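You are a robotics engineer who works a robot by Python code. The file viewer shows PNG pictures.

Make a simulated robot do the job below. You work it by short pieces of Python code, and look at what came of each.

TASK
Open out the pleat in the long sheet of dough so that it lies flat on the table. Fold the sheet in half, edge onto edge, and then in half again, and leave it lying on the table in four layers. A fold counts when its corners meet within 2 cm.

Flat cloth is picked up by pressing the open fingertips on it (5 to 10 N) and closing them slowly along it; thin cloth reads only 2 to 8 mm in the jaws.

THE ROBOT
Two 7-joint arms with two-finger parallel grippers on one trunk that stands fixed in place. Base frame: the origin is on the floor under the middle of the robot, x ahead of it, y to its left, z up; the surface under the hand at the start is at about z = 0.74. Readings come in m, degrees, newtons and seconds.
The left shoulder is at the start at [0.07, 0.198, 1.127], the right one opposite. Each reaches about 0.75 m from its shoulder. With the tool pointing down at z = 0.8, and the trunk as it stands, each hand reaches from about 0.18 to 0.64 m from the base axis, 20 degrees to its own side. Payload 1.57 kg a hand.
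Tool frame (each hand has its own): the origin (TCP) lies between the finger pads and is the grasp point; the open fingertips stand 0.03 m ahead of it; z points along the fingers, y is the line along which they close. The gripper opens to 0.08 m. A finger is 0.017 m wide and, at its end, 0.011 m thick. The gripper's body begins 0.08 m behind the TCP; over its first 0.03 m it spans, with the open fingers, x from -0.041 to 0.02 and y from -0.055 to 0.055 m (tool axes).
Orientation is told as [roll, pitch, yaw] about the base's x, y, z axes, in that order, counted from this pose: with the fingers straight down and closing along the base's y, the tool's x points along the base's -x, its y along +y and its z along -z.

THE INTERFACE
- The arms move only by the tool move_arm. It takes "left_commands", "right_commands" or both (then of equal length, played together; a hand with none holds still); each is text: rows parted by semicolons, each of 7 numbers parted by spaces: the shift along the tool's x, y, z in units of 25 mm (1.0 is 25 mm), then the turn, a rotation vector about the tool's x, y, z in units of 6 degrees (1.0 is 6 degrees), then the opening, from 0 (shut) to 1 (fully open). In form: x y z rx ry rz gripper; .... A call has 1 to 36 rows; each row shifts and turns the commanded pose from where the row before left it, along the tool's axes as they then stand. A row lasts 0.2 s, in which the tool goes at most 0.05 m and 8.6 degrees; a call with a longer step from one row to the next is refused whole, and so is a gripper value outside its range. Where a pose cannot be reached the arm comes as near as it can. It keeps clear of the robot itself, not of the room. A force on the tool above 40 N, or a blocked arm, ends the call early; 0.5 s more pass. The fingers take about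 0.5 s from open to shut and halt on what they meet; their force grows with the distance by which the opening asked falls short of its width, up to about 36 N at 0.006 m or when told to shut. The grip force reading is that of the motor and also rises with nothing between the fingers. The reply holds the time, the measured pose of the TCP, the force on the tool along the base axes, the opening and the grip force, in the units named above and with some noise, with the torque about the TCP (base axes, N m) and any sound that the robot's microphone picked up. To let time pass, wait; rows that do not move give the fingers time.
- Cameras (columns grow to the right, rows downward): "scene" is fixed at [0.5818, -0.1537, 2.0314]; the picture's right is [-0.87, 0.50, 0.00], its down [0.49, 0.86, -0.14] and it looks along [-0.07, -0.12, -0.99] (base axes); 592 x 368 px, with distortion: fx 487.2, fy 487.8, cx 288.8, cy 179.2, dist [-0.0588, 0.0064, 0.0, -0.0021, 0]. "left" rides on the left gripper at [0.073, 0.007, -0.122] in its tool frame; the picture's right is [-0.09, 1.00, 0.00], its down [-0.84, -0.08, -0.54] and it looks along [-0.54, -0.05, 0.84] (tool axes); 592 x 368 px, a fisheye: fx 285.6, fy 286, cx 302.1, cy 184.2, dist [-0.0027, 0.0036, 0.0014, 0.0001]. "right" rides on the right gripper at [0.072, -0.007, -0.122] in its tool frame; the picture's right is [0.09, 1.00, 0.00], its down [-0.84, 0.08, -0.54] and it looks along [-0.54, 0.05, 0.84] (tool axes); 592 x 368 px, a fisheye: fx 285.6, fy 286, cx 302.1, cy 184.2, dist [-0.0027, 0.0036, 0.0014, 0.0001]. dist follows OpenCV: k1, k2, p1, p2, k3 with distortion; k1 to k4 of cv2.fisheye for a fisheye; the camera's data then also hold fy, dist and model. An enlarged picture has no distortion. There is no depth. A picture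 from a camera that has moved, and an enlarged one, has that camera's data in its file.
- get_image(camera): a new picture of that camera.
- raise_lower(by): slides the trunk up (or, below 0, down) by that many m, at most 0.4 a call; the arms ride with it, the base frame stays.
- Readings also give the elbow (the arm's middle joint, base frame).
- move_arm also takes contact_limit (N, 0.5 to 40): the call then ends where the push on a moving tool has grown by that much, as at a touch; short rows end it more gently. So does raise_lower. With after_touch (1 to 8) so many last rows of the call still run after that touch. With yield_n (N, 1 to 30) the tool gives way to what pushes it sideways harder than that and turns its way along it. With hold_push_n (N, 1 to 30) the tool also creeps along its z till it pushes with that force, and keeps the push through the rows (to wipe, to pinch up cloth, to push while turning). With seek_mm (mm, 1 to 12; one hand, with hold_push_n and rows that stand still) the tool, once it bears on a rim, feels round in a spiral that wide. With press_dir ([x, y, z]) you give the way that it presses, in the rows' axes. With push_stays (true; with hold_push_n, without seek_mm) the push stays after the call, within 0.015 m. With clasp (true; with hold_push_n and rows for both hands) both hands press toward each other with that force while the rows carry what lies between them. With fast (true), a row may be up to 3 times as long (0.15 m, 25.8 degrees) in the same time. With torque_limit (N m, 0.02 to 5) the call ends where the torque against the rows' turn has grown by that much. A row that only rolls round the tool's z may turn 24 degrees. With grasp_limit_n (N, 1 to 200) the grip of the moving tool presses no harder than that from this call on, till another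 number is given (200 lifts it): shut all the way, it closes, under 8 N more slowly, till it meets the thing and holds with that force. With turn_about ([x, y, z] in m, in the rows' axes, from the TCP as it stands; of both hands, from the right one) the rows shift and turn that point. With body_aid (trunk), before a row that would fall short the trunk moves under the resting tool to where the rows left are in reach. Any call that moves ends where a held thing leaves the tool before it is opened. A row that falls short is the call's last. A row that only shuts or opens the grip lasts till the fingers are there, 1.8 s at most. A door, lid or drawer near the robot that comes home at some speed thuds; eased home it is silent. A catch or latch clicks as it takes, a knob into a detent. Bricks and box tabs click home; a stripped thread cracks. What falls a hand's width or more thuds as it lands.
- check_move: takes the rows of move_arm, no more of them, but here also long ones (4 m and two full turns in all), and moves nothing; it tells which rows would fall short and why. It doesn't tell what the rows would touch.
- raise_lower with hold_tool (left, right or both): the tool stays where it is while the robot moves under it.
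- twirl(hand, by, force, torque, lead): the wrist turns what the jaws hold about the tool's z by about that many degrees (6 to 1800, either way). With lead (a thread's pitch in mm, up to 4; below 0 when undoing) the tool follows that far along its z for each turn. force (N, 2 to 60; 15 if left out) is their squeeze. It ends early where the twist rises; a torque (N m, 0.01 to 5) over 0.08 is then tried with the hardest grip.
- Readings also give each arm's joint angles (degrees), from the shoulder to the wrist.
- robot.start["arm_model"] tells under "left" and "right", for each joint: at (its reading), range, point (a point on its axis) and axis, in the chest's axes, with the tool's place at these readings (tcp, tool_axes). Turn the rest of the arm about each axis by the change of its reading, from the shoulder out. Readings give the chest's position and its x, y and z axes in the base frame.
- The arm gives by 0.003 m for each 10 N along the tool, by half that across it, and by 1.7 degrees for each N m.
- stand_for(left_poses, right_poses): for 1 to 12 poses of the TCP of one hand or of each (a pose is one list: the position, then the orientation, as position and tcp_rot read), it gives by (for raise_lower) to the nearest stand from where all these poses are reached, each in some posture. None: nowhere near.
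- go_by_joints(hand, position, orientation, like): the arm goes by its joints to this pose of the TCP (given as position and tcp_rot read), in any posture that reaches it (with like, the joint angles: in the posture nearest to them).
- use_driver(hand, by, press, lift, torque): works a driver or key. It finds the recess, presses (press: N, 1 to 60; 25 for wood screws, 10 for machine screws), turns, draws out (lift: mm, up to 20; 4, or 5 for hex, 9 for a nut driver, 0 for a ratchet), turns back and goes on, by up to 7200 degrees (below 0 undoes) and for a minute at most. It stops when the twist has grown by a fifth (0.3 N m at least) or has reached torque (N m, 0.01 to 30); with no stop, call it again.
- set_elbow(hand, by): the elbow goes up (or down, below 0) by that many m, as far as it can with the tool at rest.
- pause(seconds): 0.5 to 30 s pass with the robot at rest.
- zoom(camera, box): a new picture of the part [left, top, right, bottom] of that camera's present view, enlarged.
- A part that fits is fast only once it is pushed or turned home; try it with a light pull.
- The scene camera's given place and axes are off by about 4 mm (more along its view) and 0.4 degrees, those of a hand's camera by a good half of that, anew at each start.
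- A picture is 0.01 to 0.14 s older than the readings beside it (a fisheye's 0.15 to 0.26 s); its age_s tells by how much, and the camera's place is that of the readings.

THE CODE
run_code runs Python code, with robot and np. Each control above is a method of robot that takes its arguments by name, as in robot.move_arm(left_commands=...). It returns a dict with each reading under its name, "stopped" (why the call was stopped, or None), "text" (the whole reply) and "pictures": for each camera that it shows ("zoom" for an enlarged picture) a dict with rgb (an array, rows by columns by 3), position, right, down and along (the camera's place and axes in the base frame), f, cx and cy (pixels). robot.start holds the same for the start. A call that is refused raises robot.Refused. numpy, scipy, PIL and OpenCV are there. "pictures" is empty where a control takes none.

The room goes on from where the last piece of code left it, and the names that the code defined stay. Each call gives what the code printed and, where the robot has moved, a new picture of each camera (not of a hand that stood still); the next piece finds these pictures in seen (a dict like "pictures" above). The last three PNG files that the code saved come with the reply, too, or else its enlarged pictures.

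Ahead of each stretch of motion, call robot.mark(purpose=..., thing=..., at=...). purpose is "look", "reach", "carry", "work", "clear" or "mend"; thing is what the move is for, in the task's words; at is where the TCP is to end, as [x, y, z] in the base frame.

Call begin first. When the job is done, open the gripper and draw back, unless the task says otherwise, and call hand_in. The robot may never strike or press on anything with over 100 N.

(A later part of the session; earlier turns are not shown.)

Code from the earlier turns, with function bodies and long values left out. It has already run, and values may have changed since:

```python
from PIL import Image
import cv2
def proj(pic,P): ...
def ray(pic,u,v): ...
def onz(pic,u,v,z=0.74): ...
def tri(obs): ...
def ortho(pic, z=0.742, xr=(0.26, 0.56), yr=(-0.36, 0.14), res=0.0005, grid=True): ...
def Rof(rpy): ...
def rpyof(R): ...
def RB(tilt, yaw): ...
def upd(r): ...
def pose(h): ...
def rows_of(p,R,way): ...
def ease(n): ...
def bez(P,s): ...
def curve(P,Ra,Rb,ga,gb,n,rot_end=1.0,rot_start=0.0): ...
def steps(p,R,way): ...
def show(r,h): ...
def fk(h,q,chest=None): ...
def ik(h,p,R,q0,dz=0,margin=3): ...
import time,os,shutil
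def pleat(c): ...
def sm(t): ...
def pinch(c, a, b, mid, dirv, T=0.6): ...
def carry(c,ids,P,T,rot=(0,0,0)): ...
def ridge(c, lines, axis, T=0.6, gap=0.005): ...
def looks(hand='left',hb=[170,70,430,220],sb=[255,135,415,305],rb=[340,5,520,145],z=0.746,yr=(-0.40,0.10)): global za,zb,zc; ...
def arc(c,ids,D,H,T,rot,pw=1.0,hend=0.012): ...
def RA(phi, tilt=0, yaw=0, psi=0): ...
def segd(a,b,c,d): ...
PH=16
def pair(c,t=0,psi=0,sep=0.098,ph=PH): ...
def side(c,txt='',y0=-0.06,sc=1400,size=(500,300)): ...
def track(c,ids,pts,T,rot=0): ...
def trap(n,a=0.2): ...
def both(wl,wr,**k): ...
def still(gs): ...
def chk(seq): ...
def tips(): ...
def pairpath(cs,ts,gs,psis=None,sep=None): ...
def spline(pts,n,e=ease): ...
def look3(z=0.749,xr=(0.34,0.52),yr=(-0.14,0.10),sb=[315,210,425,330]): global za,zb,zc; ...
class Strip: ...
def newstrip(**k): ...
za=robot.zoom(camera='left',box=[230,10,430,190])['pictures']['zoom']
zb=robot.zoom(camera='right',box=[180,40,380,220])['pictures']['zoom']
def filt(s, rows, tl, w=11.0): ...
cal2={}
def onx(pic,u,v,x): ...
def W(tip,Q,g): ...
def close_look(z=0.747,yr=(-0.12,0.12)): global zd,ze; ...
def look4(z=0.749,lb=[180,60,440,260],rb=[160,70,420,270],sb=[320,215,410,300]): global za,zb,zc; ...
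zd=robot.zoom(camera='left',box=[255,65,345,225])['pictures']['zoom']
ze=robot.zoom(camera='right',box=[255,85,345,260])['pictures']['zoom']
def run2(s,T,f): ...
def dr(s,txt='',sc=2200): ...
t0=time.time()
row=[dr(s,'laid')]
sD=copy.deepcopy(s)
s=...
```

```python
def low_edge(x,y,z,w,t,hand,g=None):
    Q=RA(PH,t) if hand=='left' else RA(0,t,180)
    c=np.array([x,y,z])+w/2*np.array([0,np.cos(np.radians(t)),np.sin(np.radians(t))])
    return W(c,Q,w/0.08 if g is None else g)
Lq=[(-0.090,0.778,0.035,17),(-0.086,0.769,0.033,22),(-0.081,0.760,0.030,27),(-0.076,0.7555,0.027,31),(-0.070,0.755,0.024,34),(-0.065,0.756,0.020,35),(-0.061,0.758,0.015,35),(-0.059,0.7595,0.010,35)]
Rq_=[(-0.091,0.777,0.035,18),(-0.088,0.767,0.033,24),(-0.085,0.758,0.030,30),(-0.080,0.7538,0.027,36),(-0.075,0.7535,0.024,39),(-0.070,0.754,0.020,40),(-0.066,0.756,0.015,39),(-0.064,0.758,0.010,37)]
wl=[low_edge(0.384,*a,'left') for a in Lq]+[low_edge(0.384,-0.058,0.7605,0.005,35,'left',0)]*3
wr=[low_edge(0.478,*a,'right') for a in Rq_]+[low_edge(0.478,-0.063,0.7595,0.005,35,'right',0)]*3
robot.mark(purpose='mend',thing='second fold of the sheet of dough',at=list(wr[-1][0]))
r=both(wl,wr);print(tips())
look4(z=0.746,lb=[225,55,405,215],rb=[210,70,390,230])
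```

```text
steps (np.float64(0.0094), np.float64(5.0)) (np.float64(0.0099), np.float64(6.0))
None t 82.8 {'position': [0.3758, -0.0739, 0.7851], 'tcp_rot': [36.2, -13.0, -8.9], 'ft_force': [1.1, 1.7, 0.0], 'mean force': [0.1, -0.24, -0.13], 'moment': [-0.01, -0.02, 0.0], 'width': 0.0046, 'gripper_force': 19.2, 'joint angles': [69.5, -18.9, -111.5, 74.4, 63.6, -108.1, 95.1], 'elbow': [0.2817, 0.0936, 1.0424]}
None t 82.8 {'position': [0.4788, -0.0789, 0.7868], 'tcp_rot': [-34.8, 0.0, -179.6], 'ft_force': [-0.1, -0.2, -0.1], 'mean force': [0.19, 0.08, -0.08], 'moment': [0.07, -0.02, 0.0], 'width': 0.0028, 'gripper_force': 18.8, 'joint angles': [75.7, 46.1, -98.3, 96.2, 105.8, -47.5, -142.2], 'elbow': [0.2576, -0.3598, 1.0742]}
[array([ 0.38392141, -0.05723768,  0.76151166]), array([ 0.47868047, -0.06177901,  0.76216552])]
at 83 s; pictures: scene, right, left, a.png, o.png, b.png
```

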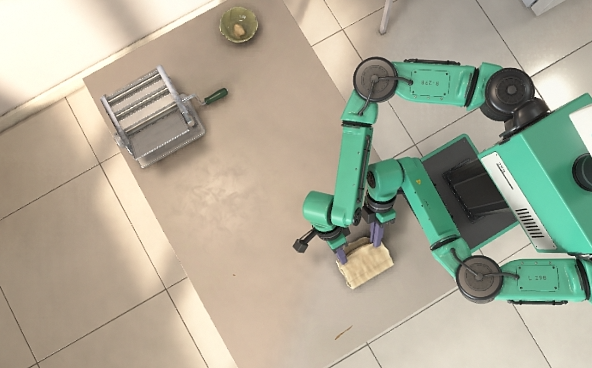

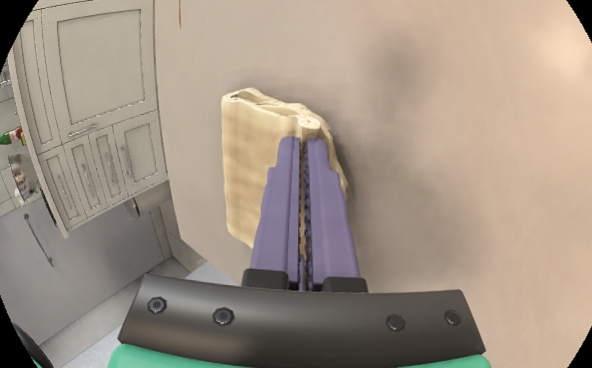

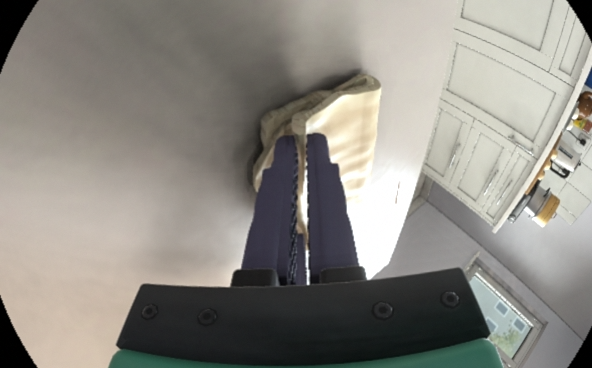

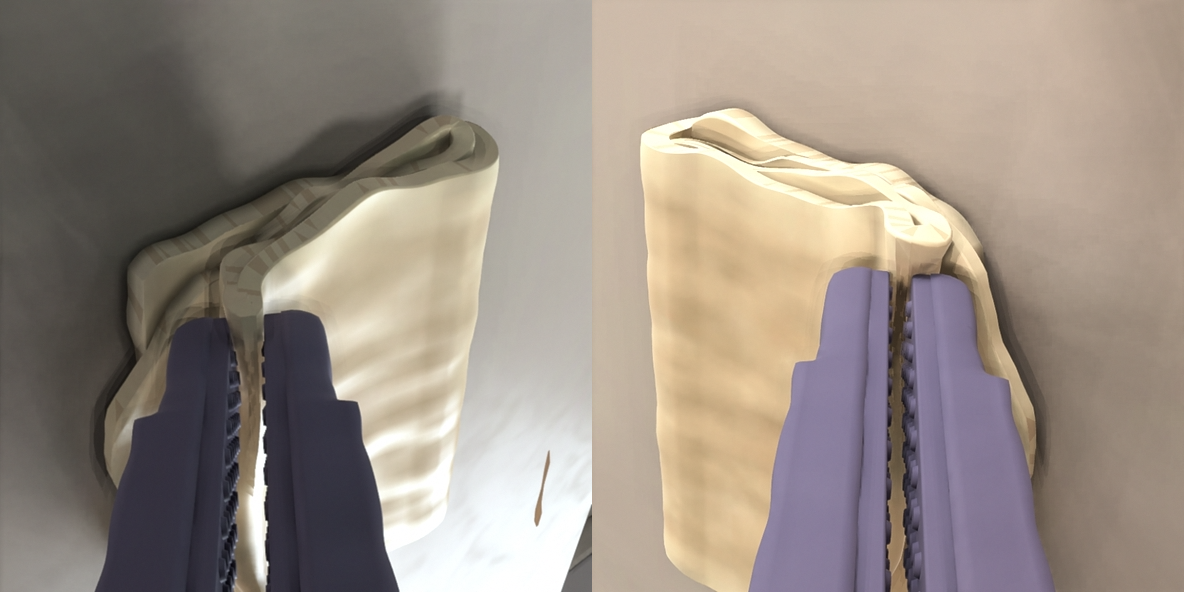

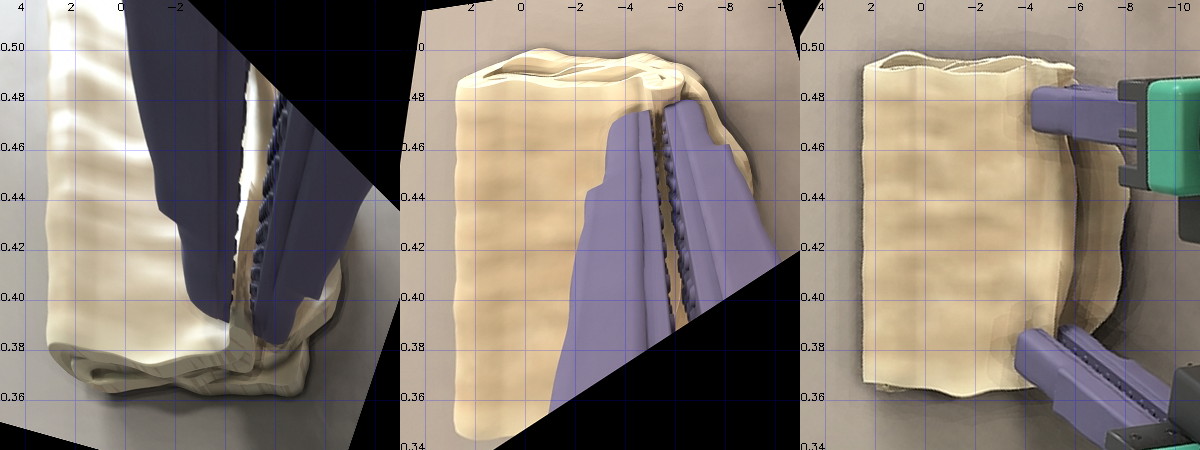

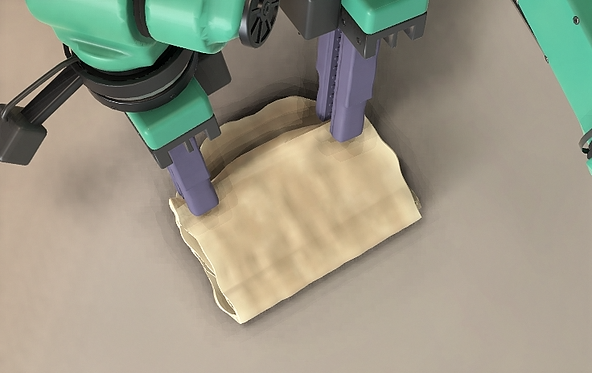

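```python
def duo(PL,PR,t0,t1,n,g=0):
    a,b=tips()
    cl=spline([a]+PL,n);cr=spline([b]+PR,n);ts=t0+(t1-t0)*ease(n)
    return [W(c_,RA(PH,t),g) for c_,t in zip(cl,ts)],[W(c_,RA(0,t,180),g) for c_,t in zip(cr,ts)]
wl,wr=duo([[0.385,-0.054,0.78],[0.385,-0.055,0.796]],[[0.479,-0.059,0.782],[0.479,-0.061,0.799]],35,30,7)
robot.mark(purpose='mend',thing='second fold of the sheet of dough',at=list(wr[-1][0]))
r=both(wl,wr);print(tips())
look4(z=0.746,lb=[215,45,395,205],rb=[215,60,395,220])
```

```text
steps (np.float64(0.0071), np.float64(1.0)) (np.float64(0.0075), np.float64(1.0))
None t 84.7 {'position': [0.3762, -0.0687, 0.8204], 'tcp_rot': [31.3, -13.8, -8.5], 'ft_force': [0.3, 0.1, -0.6], 'moment': [0.06, -0.01, 0.01], 'width': 0.0046, 'gripper_force': 19.6, 'joint angles': [76.5, -12.1, -107.1, 88.1, 67.3, -108.2, 98.9], 'elbow': [0.2976, 0.1187, 1.0627]}
None t 84.7 {'position': [0.478, -0.0746, 0.8238], 'tcp_rot': [-30.3, -0.2, 179.6], 'ft_force': [0.6, 0.0, 0.1], 'moment': [0.04, 0.0, 0.04], 'width': 0.0027, 'gripper_force': 18.7, 'joint angles': [83.9, 46.7, -101.3, 102.1, 102.8, -51.4, -132.2], 'elbow': [0.2613, -0.3594, 1.1019]}
[array([ 0.38455104, -0.0541894 ,  0.79550617]), array([ 0.47801525, -0.05946391,  0.79789829])]
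at 85 s; pictures: scene, right, left, a.png, o.png, b.png
```

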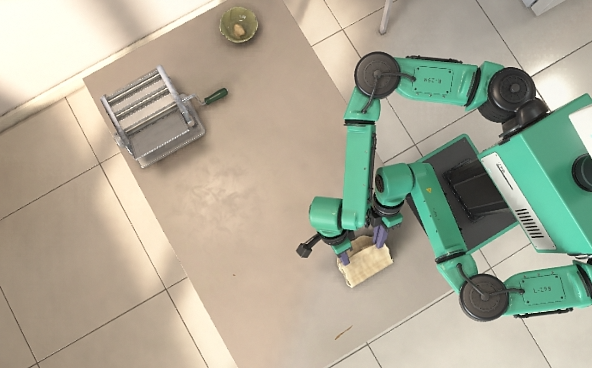

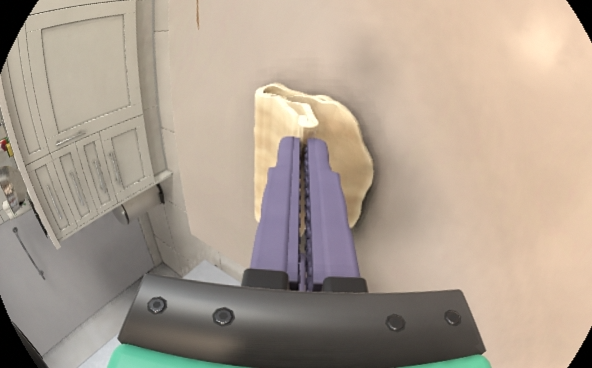

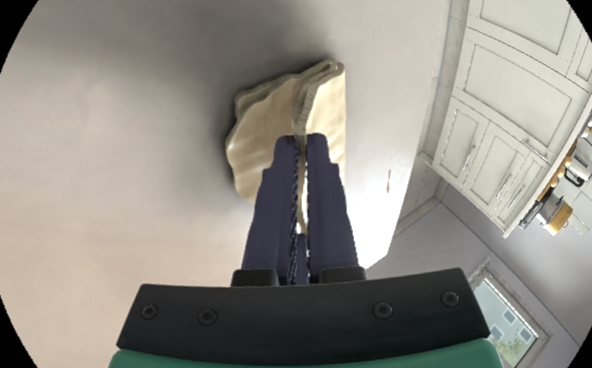

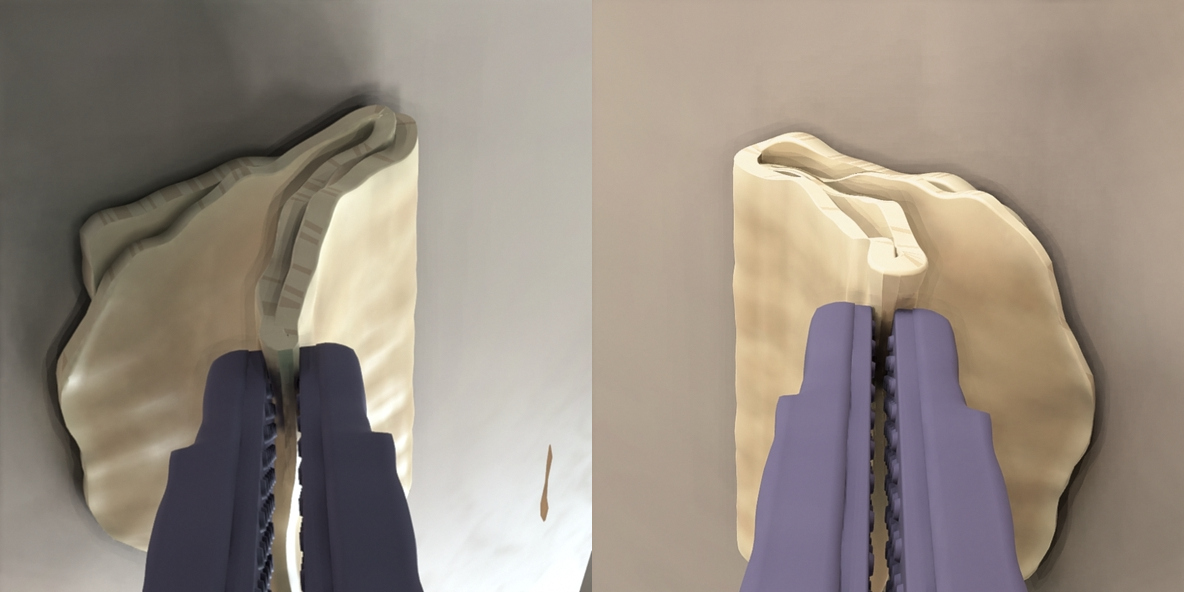

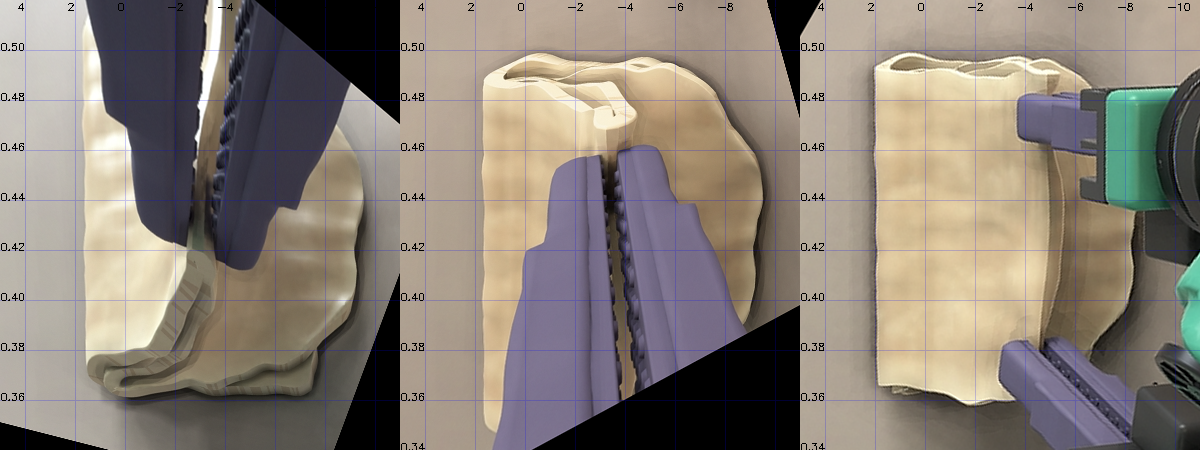

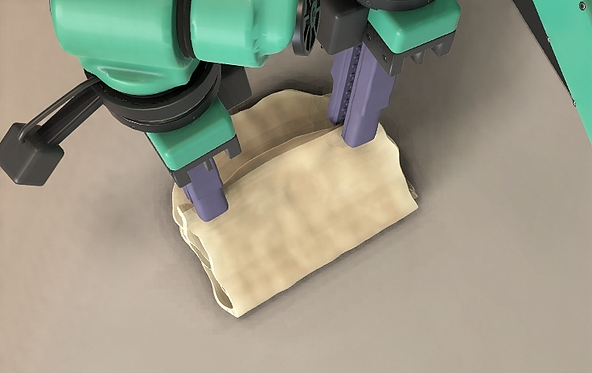

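```python
wl,wr=duo([[0.385,-0.032,0.821],[0.385,0.002,0.841]],[[0.479,-0.035,0.825],[0.479,0.002,0.844]],30,8,8)
robot.mark(purpose='mend',thing='second fold of the sheet of dough',at=list(wr[-1][0]))
r=both(wl,wr);print(tips())
look4(z=0.746,lb=[160,30,360,210],rb=[250,55,450,235])
```

```text
steps (np.float64(0.0141), np.float64(3.7)) (np.float64(0.0149), np.float64(3.7))
None t 87.4 {'position': [0.3776, -0.0008, 0.8684], 'tcp_rot': [7.9, -15.7, -2.1], 'ft_force': [1.2, -0.6, -0.8], 'moment': [0.05, 0.01, -0.03], 'width': 0.0045, 'gripper_force': 18.4, 'joint angles': [88.1, 21.9, -103.7, 126.2, 66.5, -91.1, 105.5], 'elbow': [0.3134, 0.2641, 1.1137]}
None t 87.4 {'position': [0.4799, -0.0033, 0.8735], 'tcp_rot': [-7.8, 0.2, -179.9], 'ft_force': [0.0, 0.4, -1.3], 'moment': [0.01, -0.04, -0.02], 'width': 0.0025, 'gripper_force': 18.1, 'joint angles': [95.0, 23.0, -103.6, 96.4, 95.5, -70.6, -108.2], 'elbow': [0.3098, -0.2718, 1.1424]}
[array([0.38578666, 0.00302592, 0.83979334]), array([4.79996644e-01, 7.71642051e-04, 8.43777746e-01])]
at 87 s; pictures: scene, right, left, a.png, o.png, b.png
```

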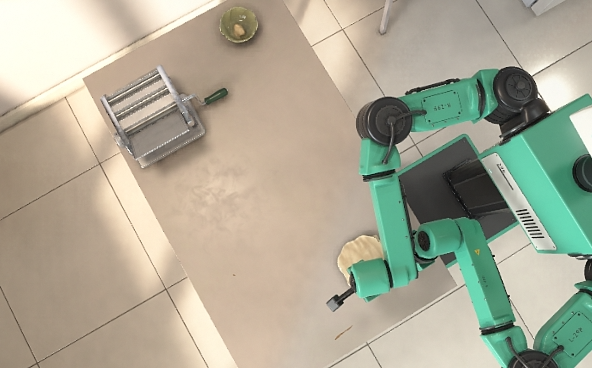

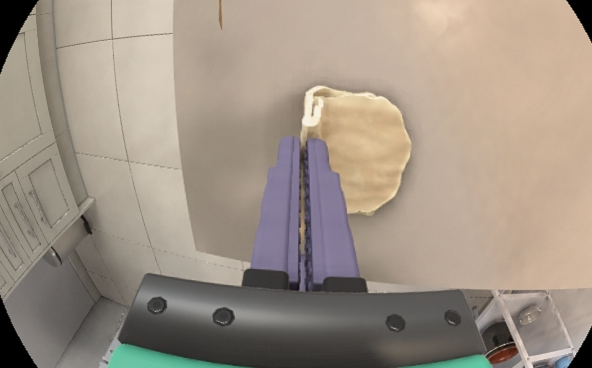

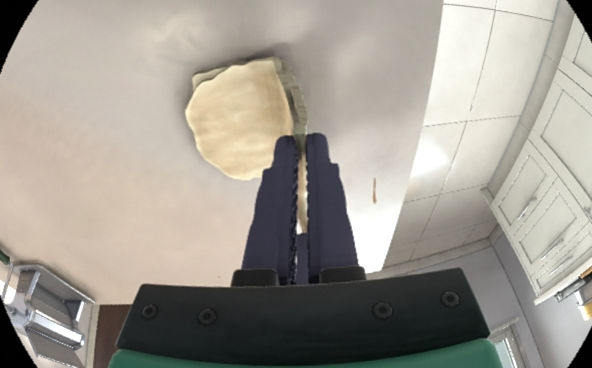

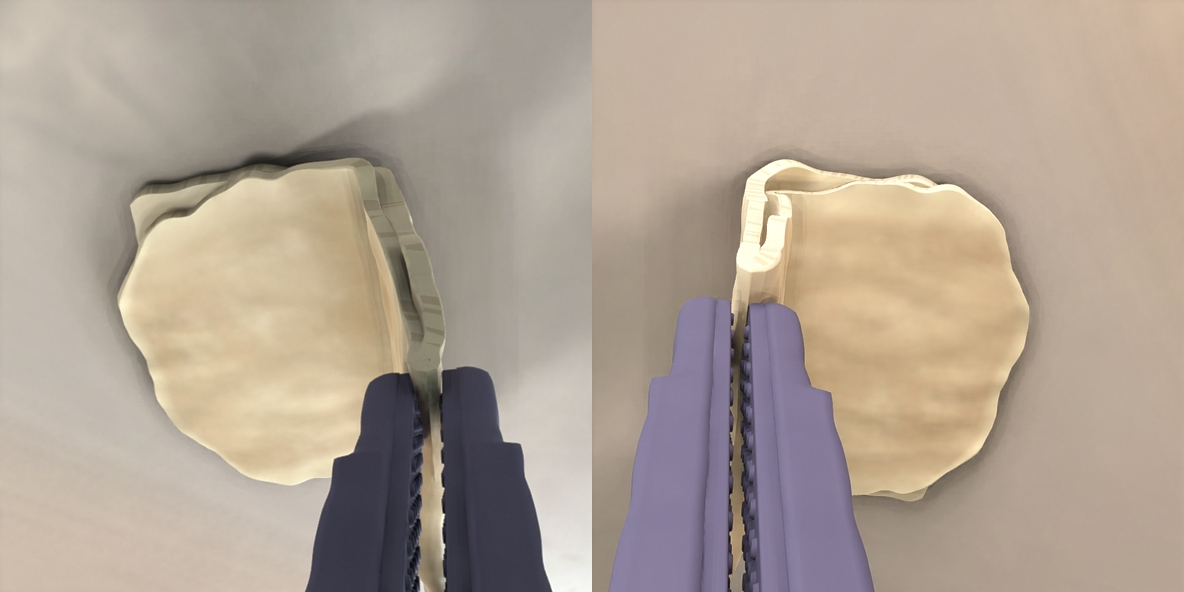

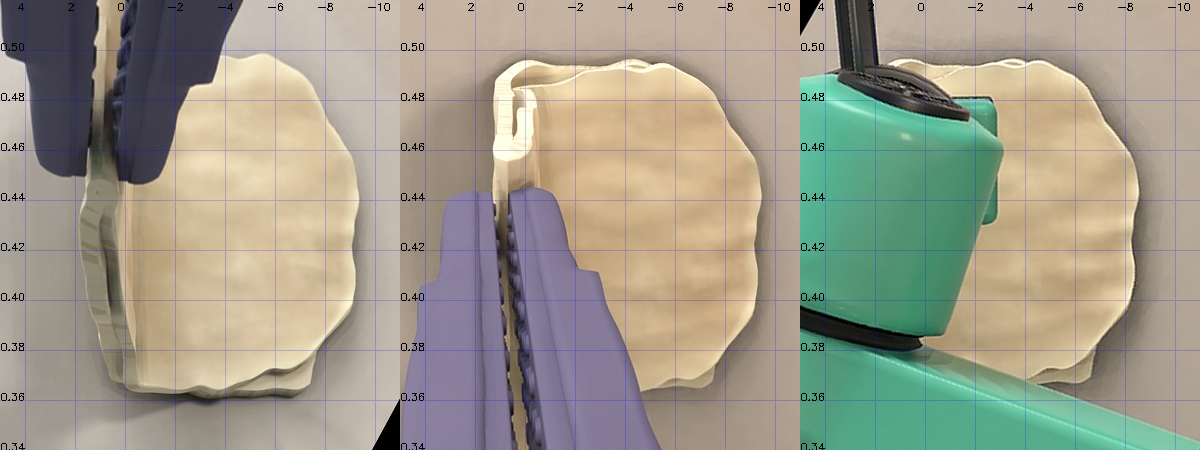

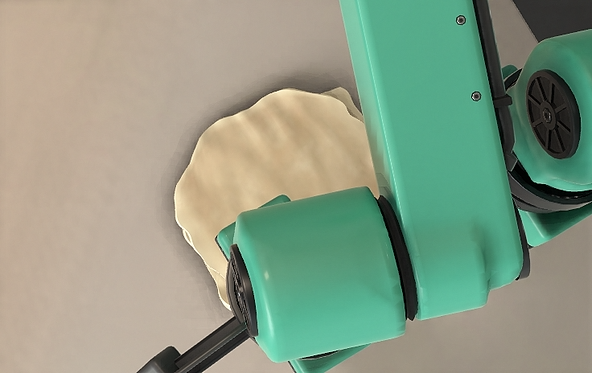

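```python
wl,wr=duo([[0.384,-0.025,0.832],[0.383,-0.051,0.810],[0.383,-0.065,0.782]],[[0.478,-0.027,0.835],[0.478,-0.054,0.813],[0.478,-0.069,0.784]],8,28,10)
robot.mark(purpose='mend',thing='second fold of the sheet of dough',at=list(wr[-1][0]))
r=both(wl,wr);print(tips())
look4(z=0.746,lb=[215,45,395,205],rb=[215,60,395,220])
```

```text
steps (np.float64(0.0143), np.float64(2.7)) (np.float64(0.0147), np.float64(2.7))
None t 90.0 {'position': [0.3743, -0.08, 0.8083], 'tcp_rot': [28.7, -14.1, -7.4], 'ft_force': [-0.3, -0.1, -0.4], 'moment': [-0.05, 0.02, 0.0], 'width': 0.0045, 'gripper_force': 18.7, 'joint angles': [81.8, -14.7, -112.0, 87.1, 73.6, -100.4, 101.8], 'elbow': [0.3002, 0.1115, 1.081]}
None t 90.0 {'position': [0.478, -0.0829, 0.8112], 'tcp_rot': [-27.8, -0.2, -179.8], 'ft_force': [-0.6, 0.4, 0.1], 'moment': [-0.03, -0.03, -0.03], 'width': 0.0023, 'gripper_force': 16.8, 'joint angles': [83.6, 46.0, -102.5, 101.3, 100.9, -52.1, -132.1], 'elbow': [0.2607, -0.3598, 1.0972]}
[array([ 0.38251271, -0.06653894,  0.78277841]), array([ 0.47785853, -0.06890881,  0.78466273])]
at 90 s; pictures: scene, right, left, a.png, o.png, b.png
```

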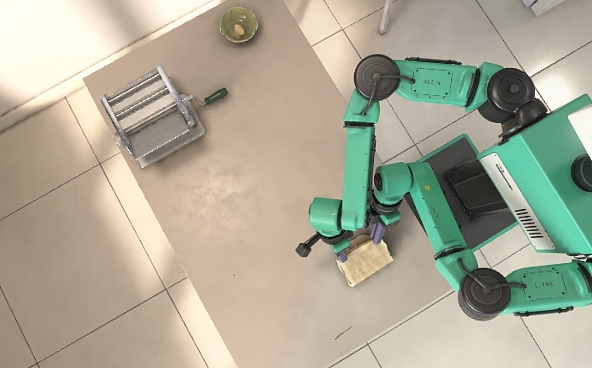

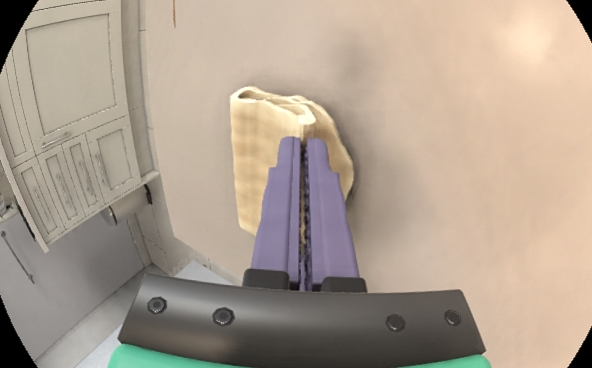

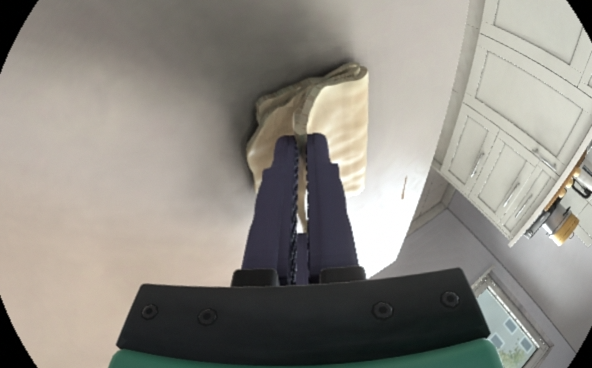

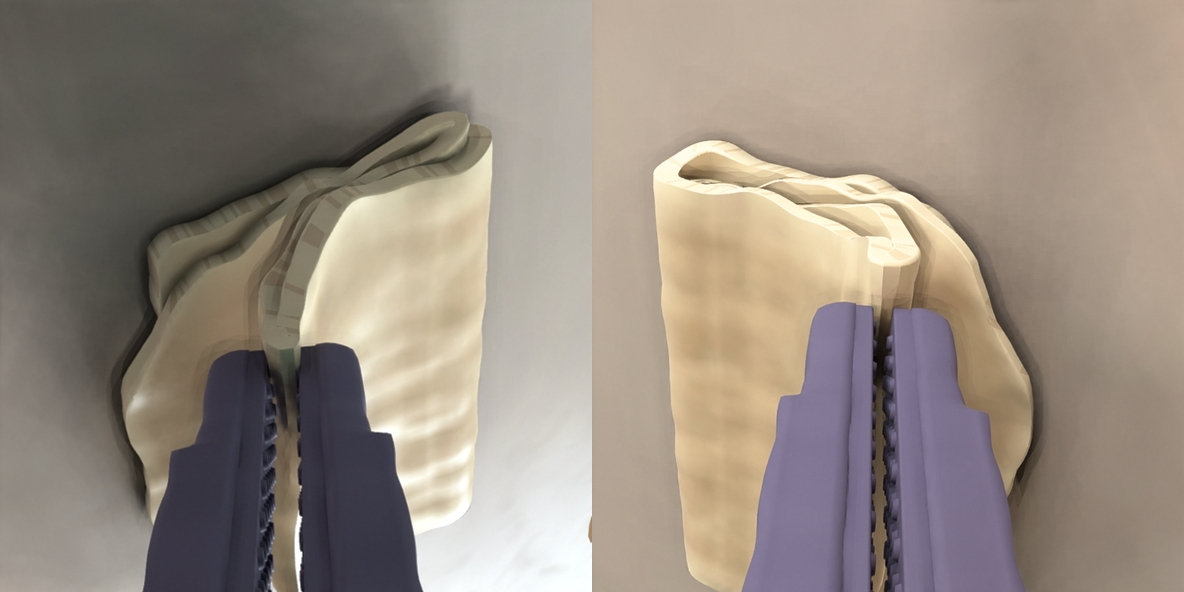

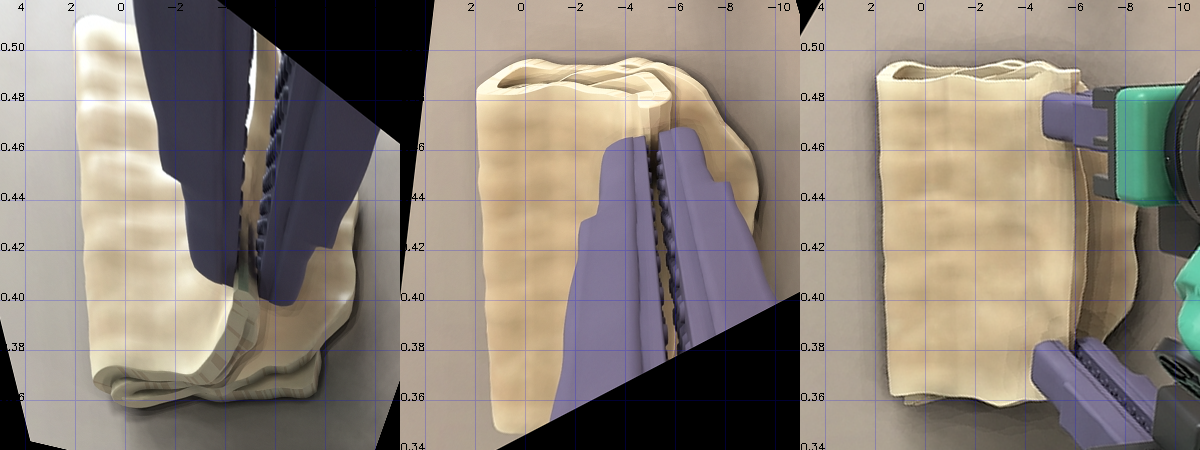

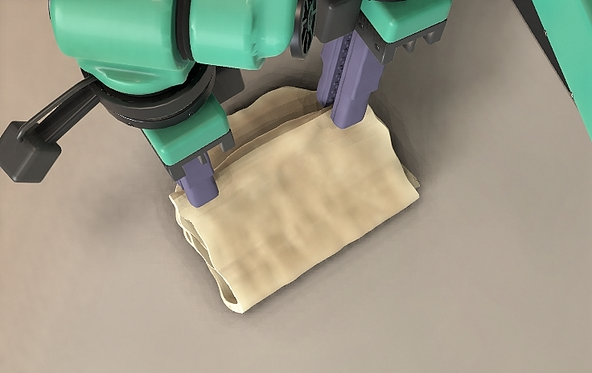

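```python
wl,wr=duo([[0.383,-0.072,0.772],[0.383,-0.0755,0.7615]],[[0.478,-0.078,0.774],[0.478,-0.083,0.7625]],28,31,6)
r=both(wl,wr);print(tips())
look4(z=0.746,lb=[215,45,405,215],rb=[205,65,385,225])
```

```text
steps (np.float64(0.0054), np.float64(0.7)) (np.float64(0.0062), np.float64(0.7))
None t 91.5 {'position': [0.3754, -0.0898, 0.7866], 'tcp_rot': [32.2, -13.8, -8.5], 'ft_force': [-0.2, 0.2, 0.1], 'moment': [-0.08, -0.01, 0.0], 'width': 0.0045, 'gripper_force': 18.5, 'joint angles': [77.9, -21.5, -115.9, 76.3, 73.2, -100.1, 98.6], 'elbow': [0.2838, 0.0843, 1.0654]}
None t 91.5 {'position': [0.4785, -0.0975, 0.7883], 'tcp_rot': [-30.8, 0.1, 179.8], 'ft_force': [-1.1, 0.1, 0.6], 'moment': [0.0, -0.03, 0.0], 'width': 0.0022, 'gripper_force': 16.8, 'joint angles': [79.2, 48.0, -101.3, 98.6, 103.3, -49.1, -139.1], 'elbow': [0.2524, -0.366, 1.0842]}
[array([ 0.38375177, -0.07488435,  0.76194698]), array([ 0.4785986 , -0.08213896,  0.76253124])]
at 92 s; pictures: scene, right, left, a.png, o.png, b.png
```

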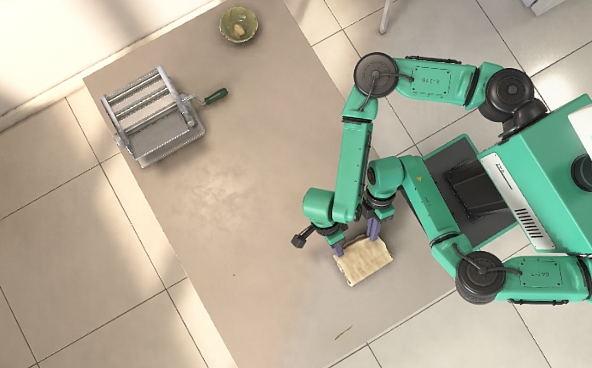

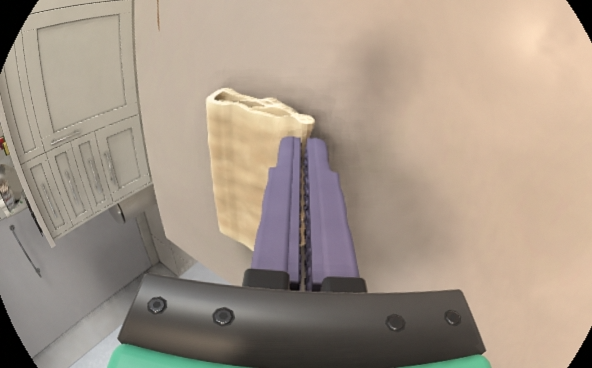

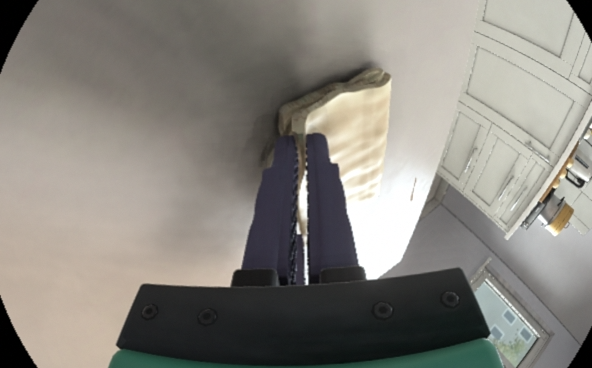

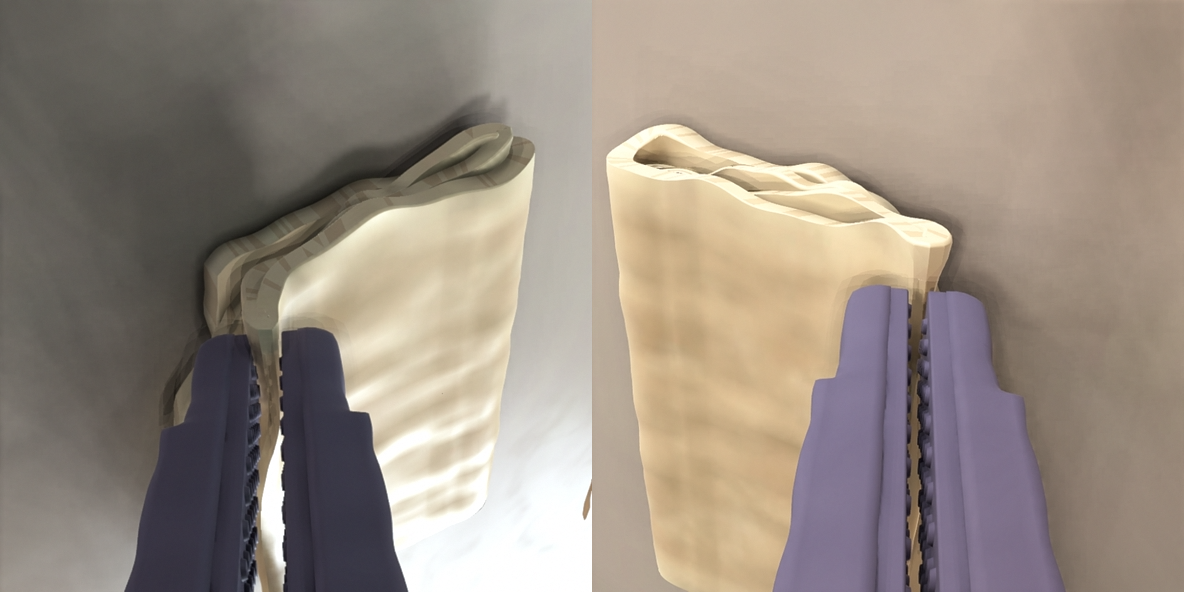

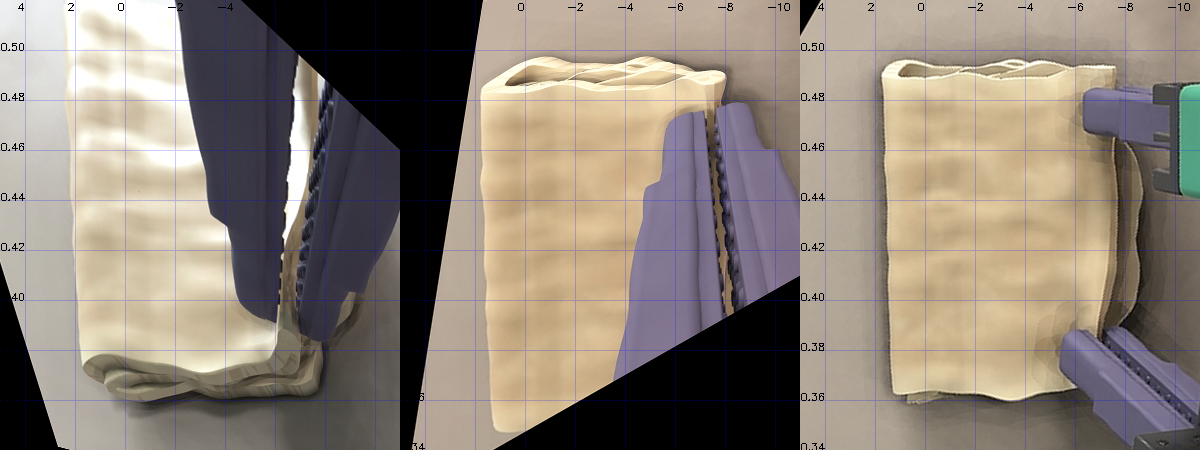

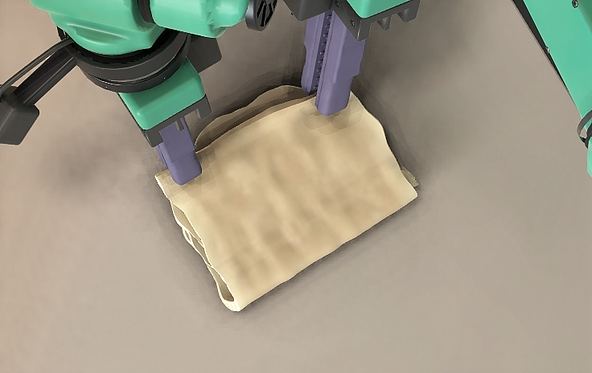

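```python
a,b=tips()
seq=[(-0.002,0.0015,28,0.14),(-0.0045,0.0035,25,0.24),(-0.0095,0.0055,20,0.34),(-0.015,0.010,14,0.40),(-0.019,0.015,9,0.43),(-0.022,0.018,6,0.45)]
wl=[W(a+[0,s[0],s[1]],RA(PH,s[2]),s[3]) for s in seq];wr=[W(b+[0,s[0],s[1]],RA(0,s[2],180),s[3]) for s in seq]
robot.mark(purpose='clear',thing='second fold of the sheet of dough',at=list(wr[-1][0]))
r=both(wl,wr);print(tips())
look4(z=0.746,lb=[255,55,455,235],rb=[150,65,350,265])
```

```text
steps (np.float64(0.006), np.float64(6.0)) (np.float64(0.006), np.float64(6.0))
None t 93.5 {'position': [0.3764, -0.0995, 0.8094], 'tcp_rot': [6.4, -15.9, -2.0], 'ft_force': [0.5, 0.2, -0.2], 'moment': [0.04, -0.02, 0.0], 'width': 0.0386, 'gripper_force': 0.0, 'joint angles': [81.1, -0.9, -108.7, 102.7, 63.0, -84.9, 108.4], 'elbow': [0.3157, 0.1686, 1.0833]}
None t 93.5 {'position': [0.4782, -0.1086, 0.81], 'tcp_rot': [-6.3, -0.2, 179.9], 'ft_force': [0.8, -0.1, 0.8], 'moment': [0.0, -0.05, -0.02], 'width': 0.036, 'gripper_force': 0.0, 'joint angles': [88.9, 38.8, -108.3, 101.7, 88.0, -66.1, -117.1], 'elbow': [0.2798, -0.3344, 1.1152]}
[array([ 0.38467929, -0.09644301,  0.78072757]), array([ 0.47810166, -0.10530779,  0.78018135])]
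at 94 s; pictures: scene, right, left, a.png, o.png, b.png
```

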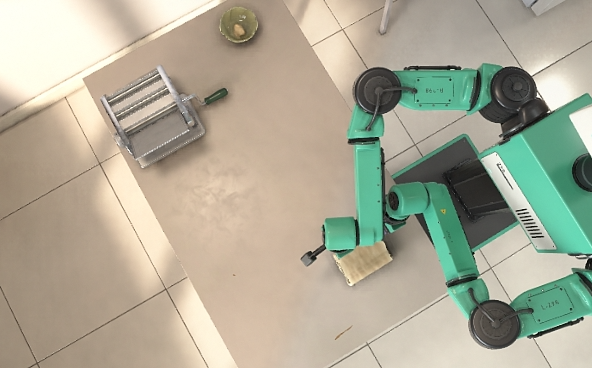

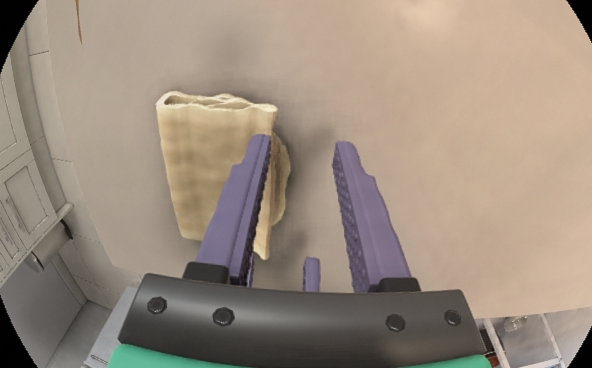

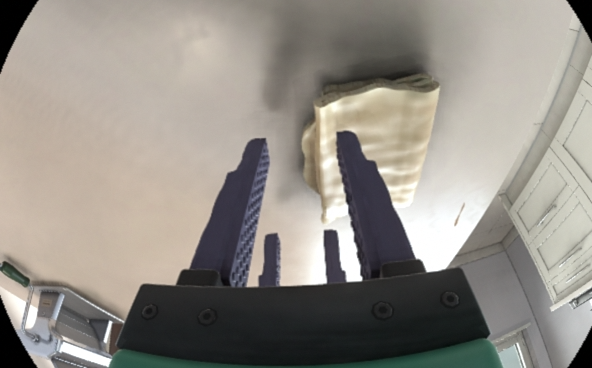

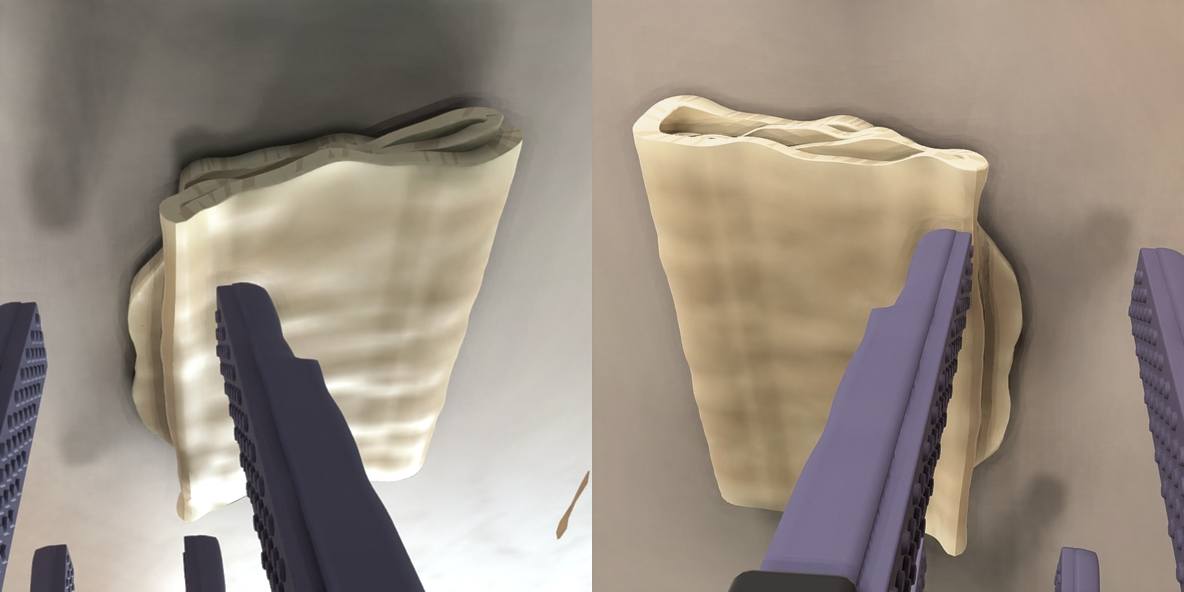

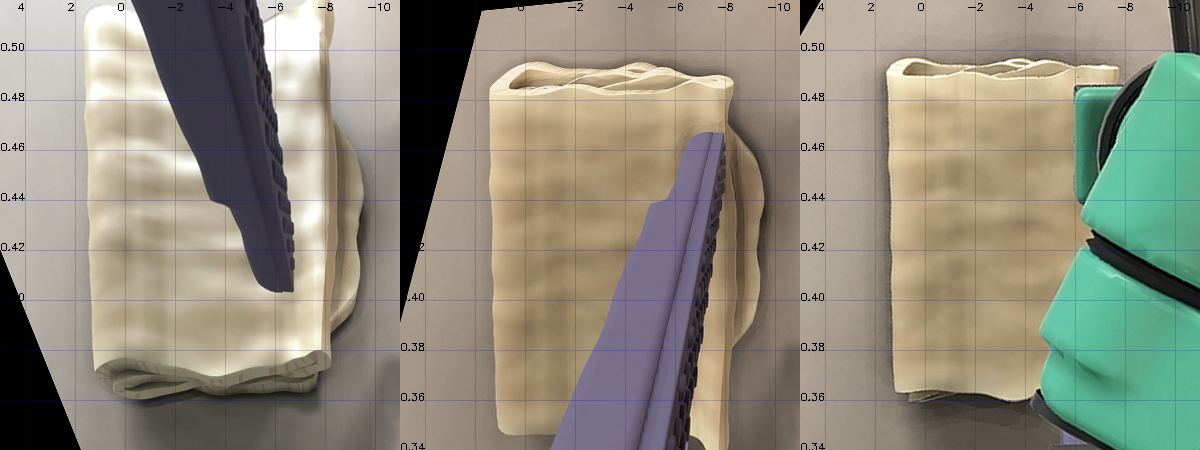

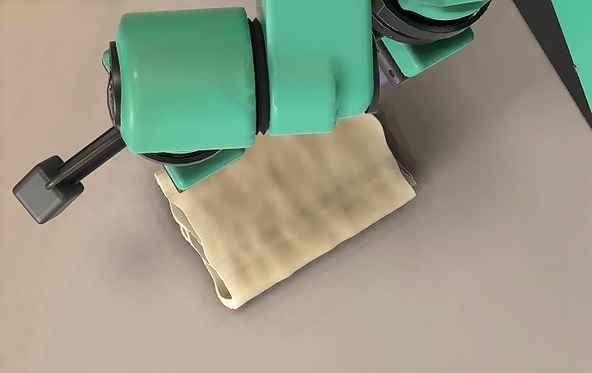

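```python
print('near crease top',tri([(za,172,222),(zb,956-592,556)]))
print('far crease top',tri([(za,188,521),(zb,975-592,170)]))
print('P near corner',onz(za,181,174,0.745))
print('tip',onz(za,133,375,0.746),onz(zb,1022-592,310,0.746))
zd=robot.zoom(camera='left',box=[300,65,370,125])['pictures']['zoom']
ze=robot.zoom(camera='right',box=[220,80,300,150])['pictures']['zoom']
zf=robot.zoom(camera='right',box=[150,80,230,135])['pictures']['zoom']
```

```text
near crease top (array([ 0.36359021, -0.08252239,  0.77000981]), [array([0.1, 0. ]), array([0.1, 0.1])])
far crease top (array([ 0.49174164, -0.08274368,  0.76576188]), [array([-2.3,  0. ]), array([-3.6, -0.3])])
P near corner [ 0.36704388 -0.07602673  0.745     ]
tip [ 0.43363208 -0.09415631  0.746     ] [ 0.44477928 -0.09529271  0.746     ]
at 94 s; pictures: 230_zoom.png, 231_zoom.png, 232_zoom.png
```

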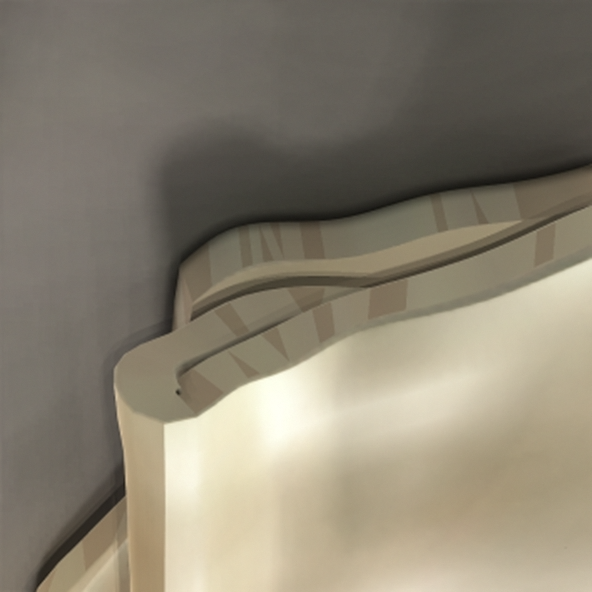

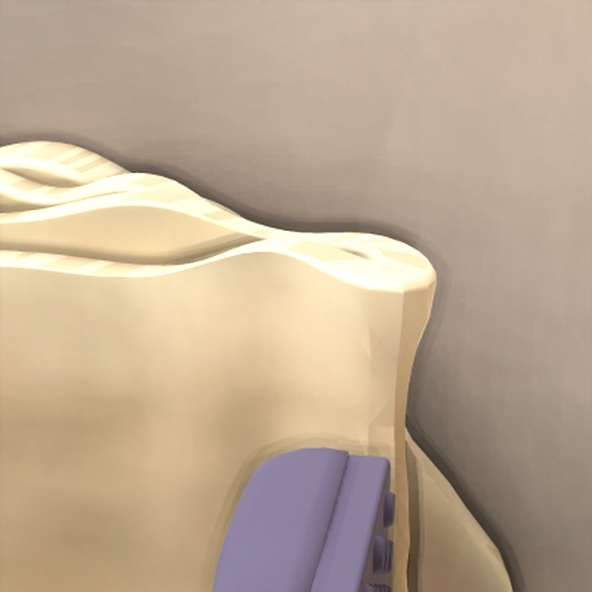

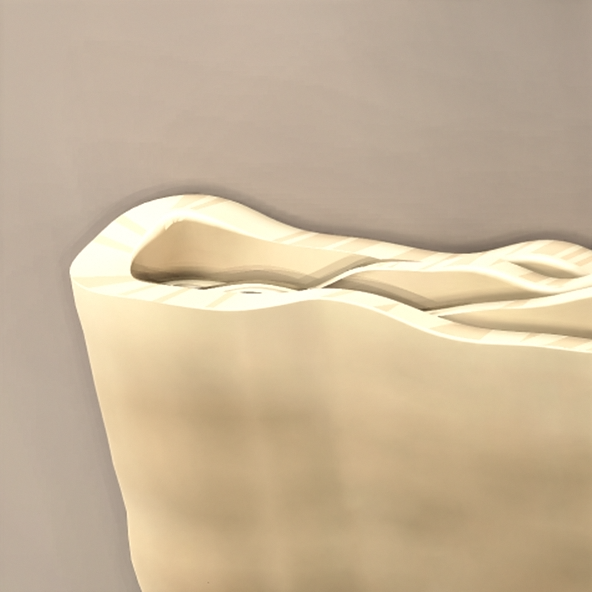

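```python
a,b=tips();n=7
eL=np.array([0.381,-0.101,0.7535]);eR=np.array([0.479,-0.1005,0.753])
wl=[W(bez([a,eL+[0,0,0.02],eL],s),RA(PH,6-3*s),0.45) for s in ease(n)]
wr=[W(bez([b,eR+[0,0,0.02],eR],s),RA(0,6-3*s,180),0.45) for s in ease(n)]
robot.mark(purpose='work',thing='second fold of the sheet of dough',at=list(wr[-1][0]))
r=both(wl+[wl[-1]]*2,wr+[wr[-1]]*2,contact_limit=7);print(tips())
look4(z=0.746,lb=[275,75,475,255],rb=[130,85,330,285])
```

```text
steps (np.float64(0.0058), np.float64(0.6)) (np.float64(0.0059), np.float64(0.6))
None t 95.5 {'position': [0.3716, -0.1034, 0.7818], 'tcp_rot': [3.3, -15.9, -0.7], 'ft_force': [-0.5, -0.2, 1.4], 'mean force': [0.32, -0.06, 0.68], 'moment': [0.01, -0.04, -0.01], 'width': 0.0356, 'gripper_force': 0.2, 'joint angles': [78.7, -0.5, -112.4, 101.7, 59.0, -79.3, 110.7], 'elbow': [0.3136, 0.1706, 1.0738]}
None t 95.5 {'position': [0.4787, -0.1018, 0.7828], 'tcp_rot': [-3.1, 0.3, -179.8], 'ft_force': [0.2, 0.3, 1.0], 'mean force': [0.33, 0.08, 0.67], 'moment': [0.0, 0.03, 0.01], 'width': 0.036, 'gripper_force': 0.0, 'joint angles': [87.2, 34.0, -111.8, 98.3, 84.9, -64.2, -114.8], 'elbow': [0.2934, -0.3171, 1.1096]}
[array([ 0.37982563, -0.10177345,  0.7529956 ]), array([ 0.47885118, -0.1001771 ,  0.75284431])]
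at 96 s; pictures: scene, right, left, a.png, o.png, b.png
```

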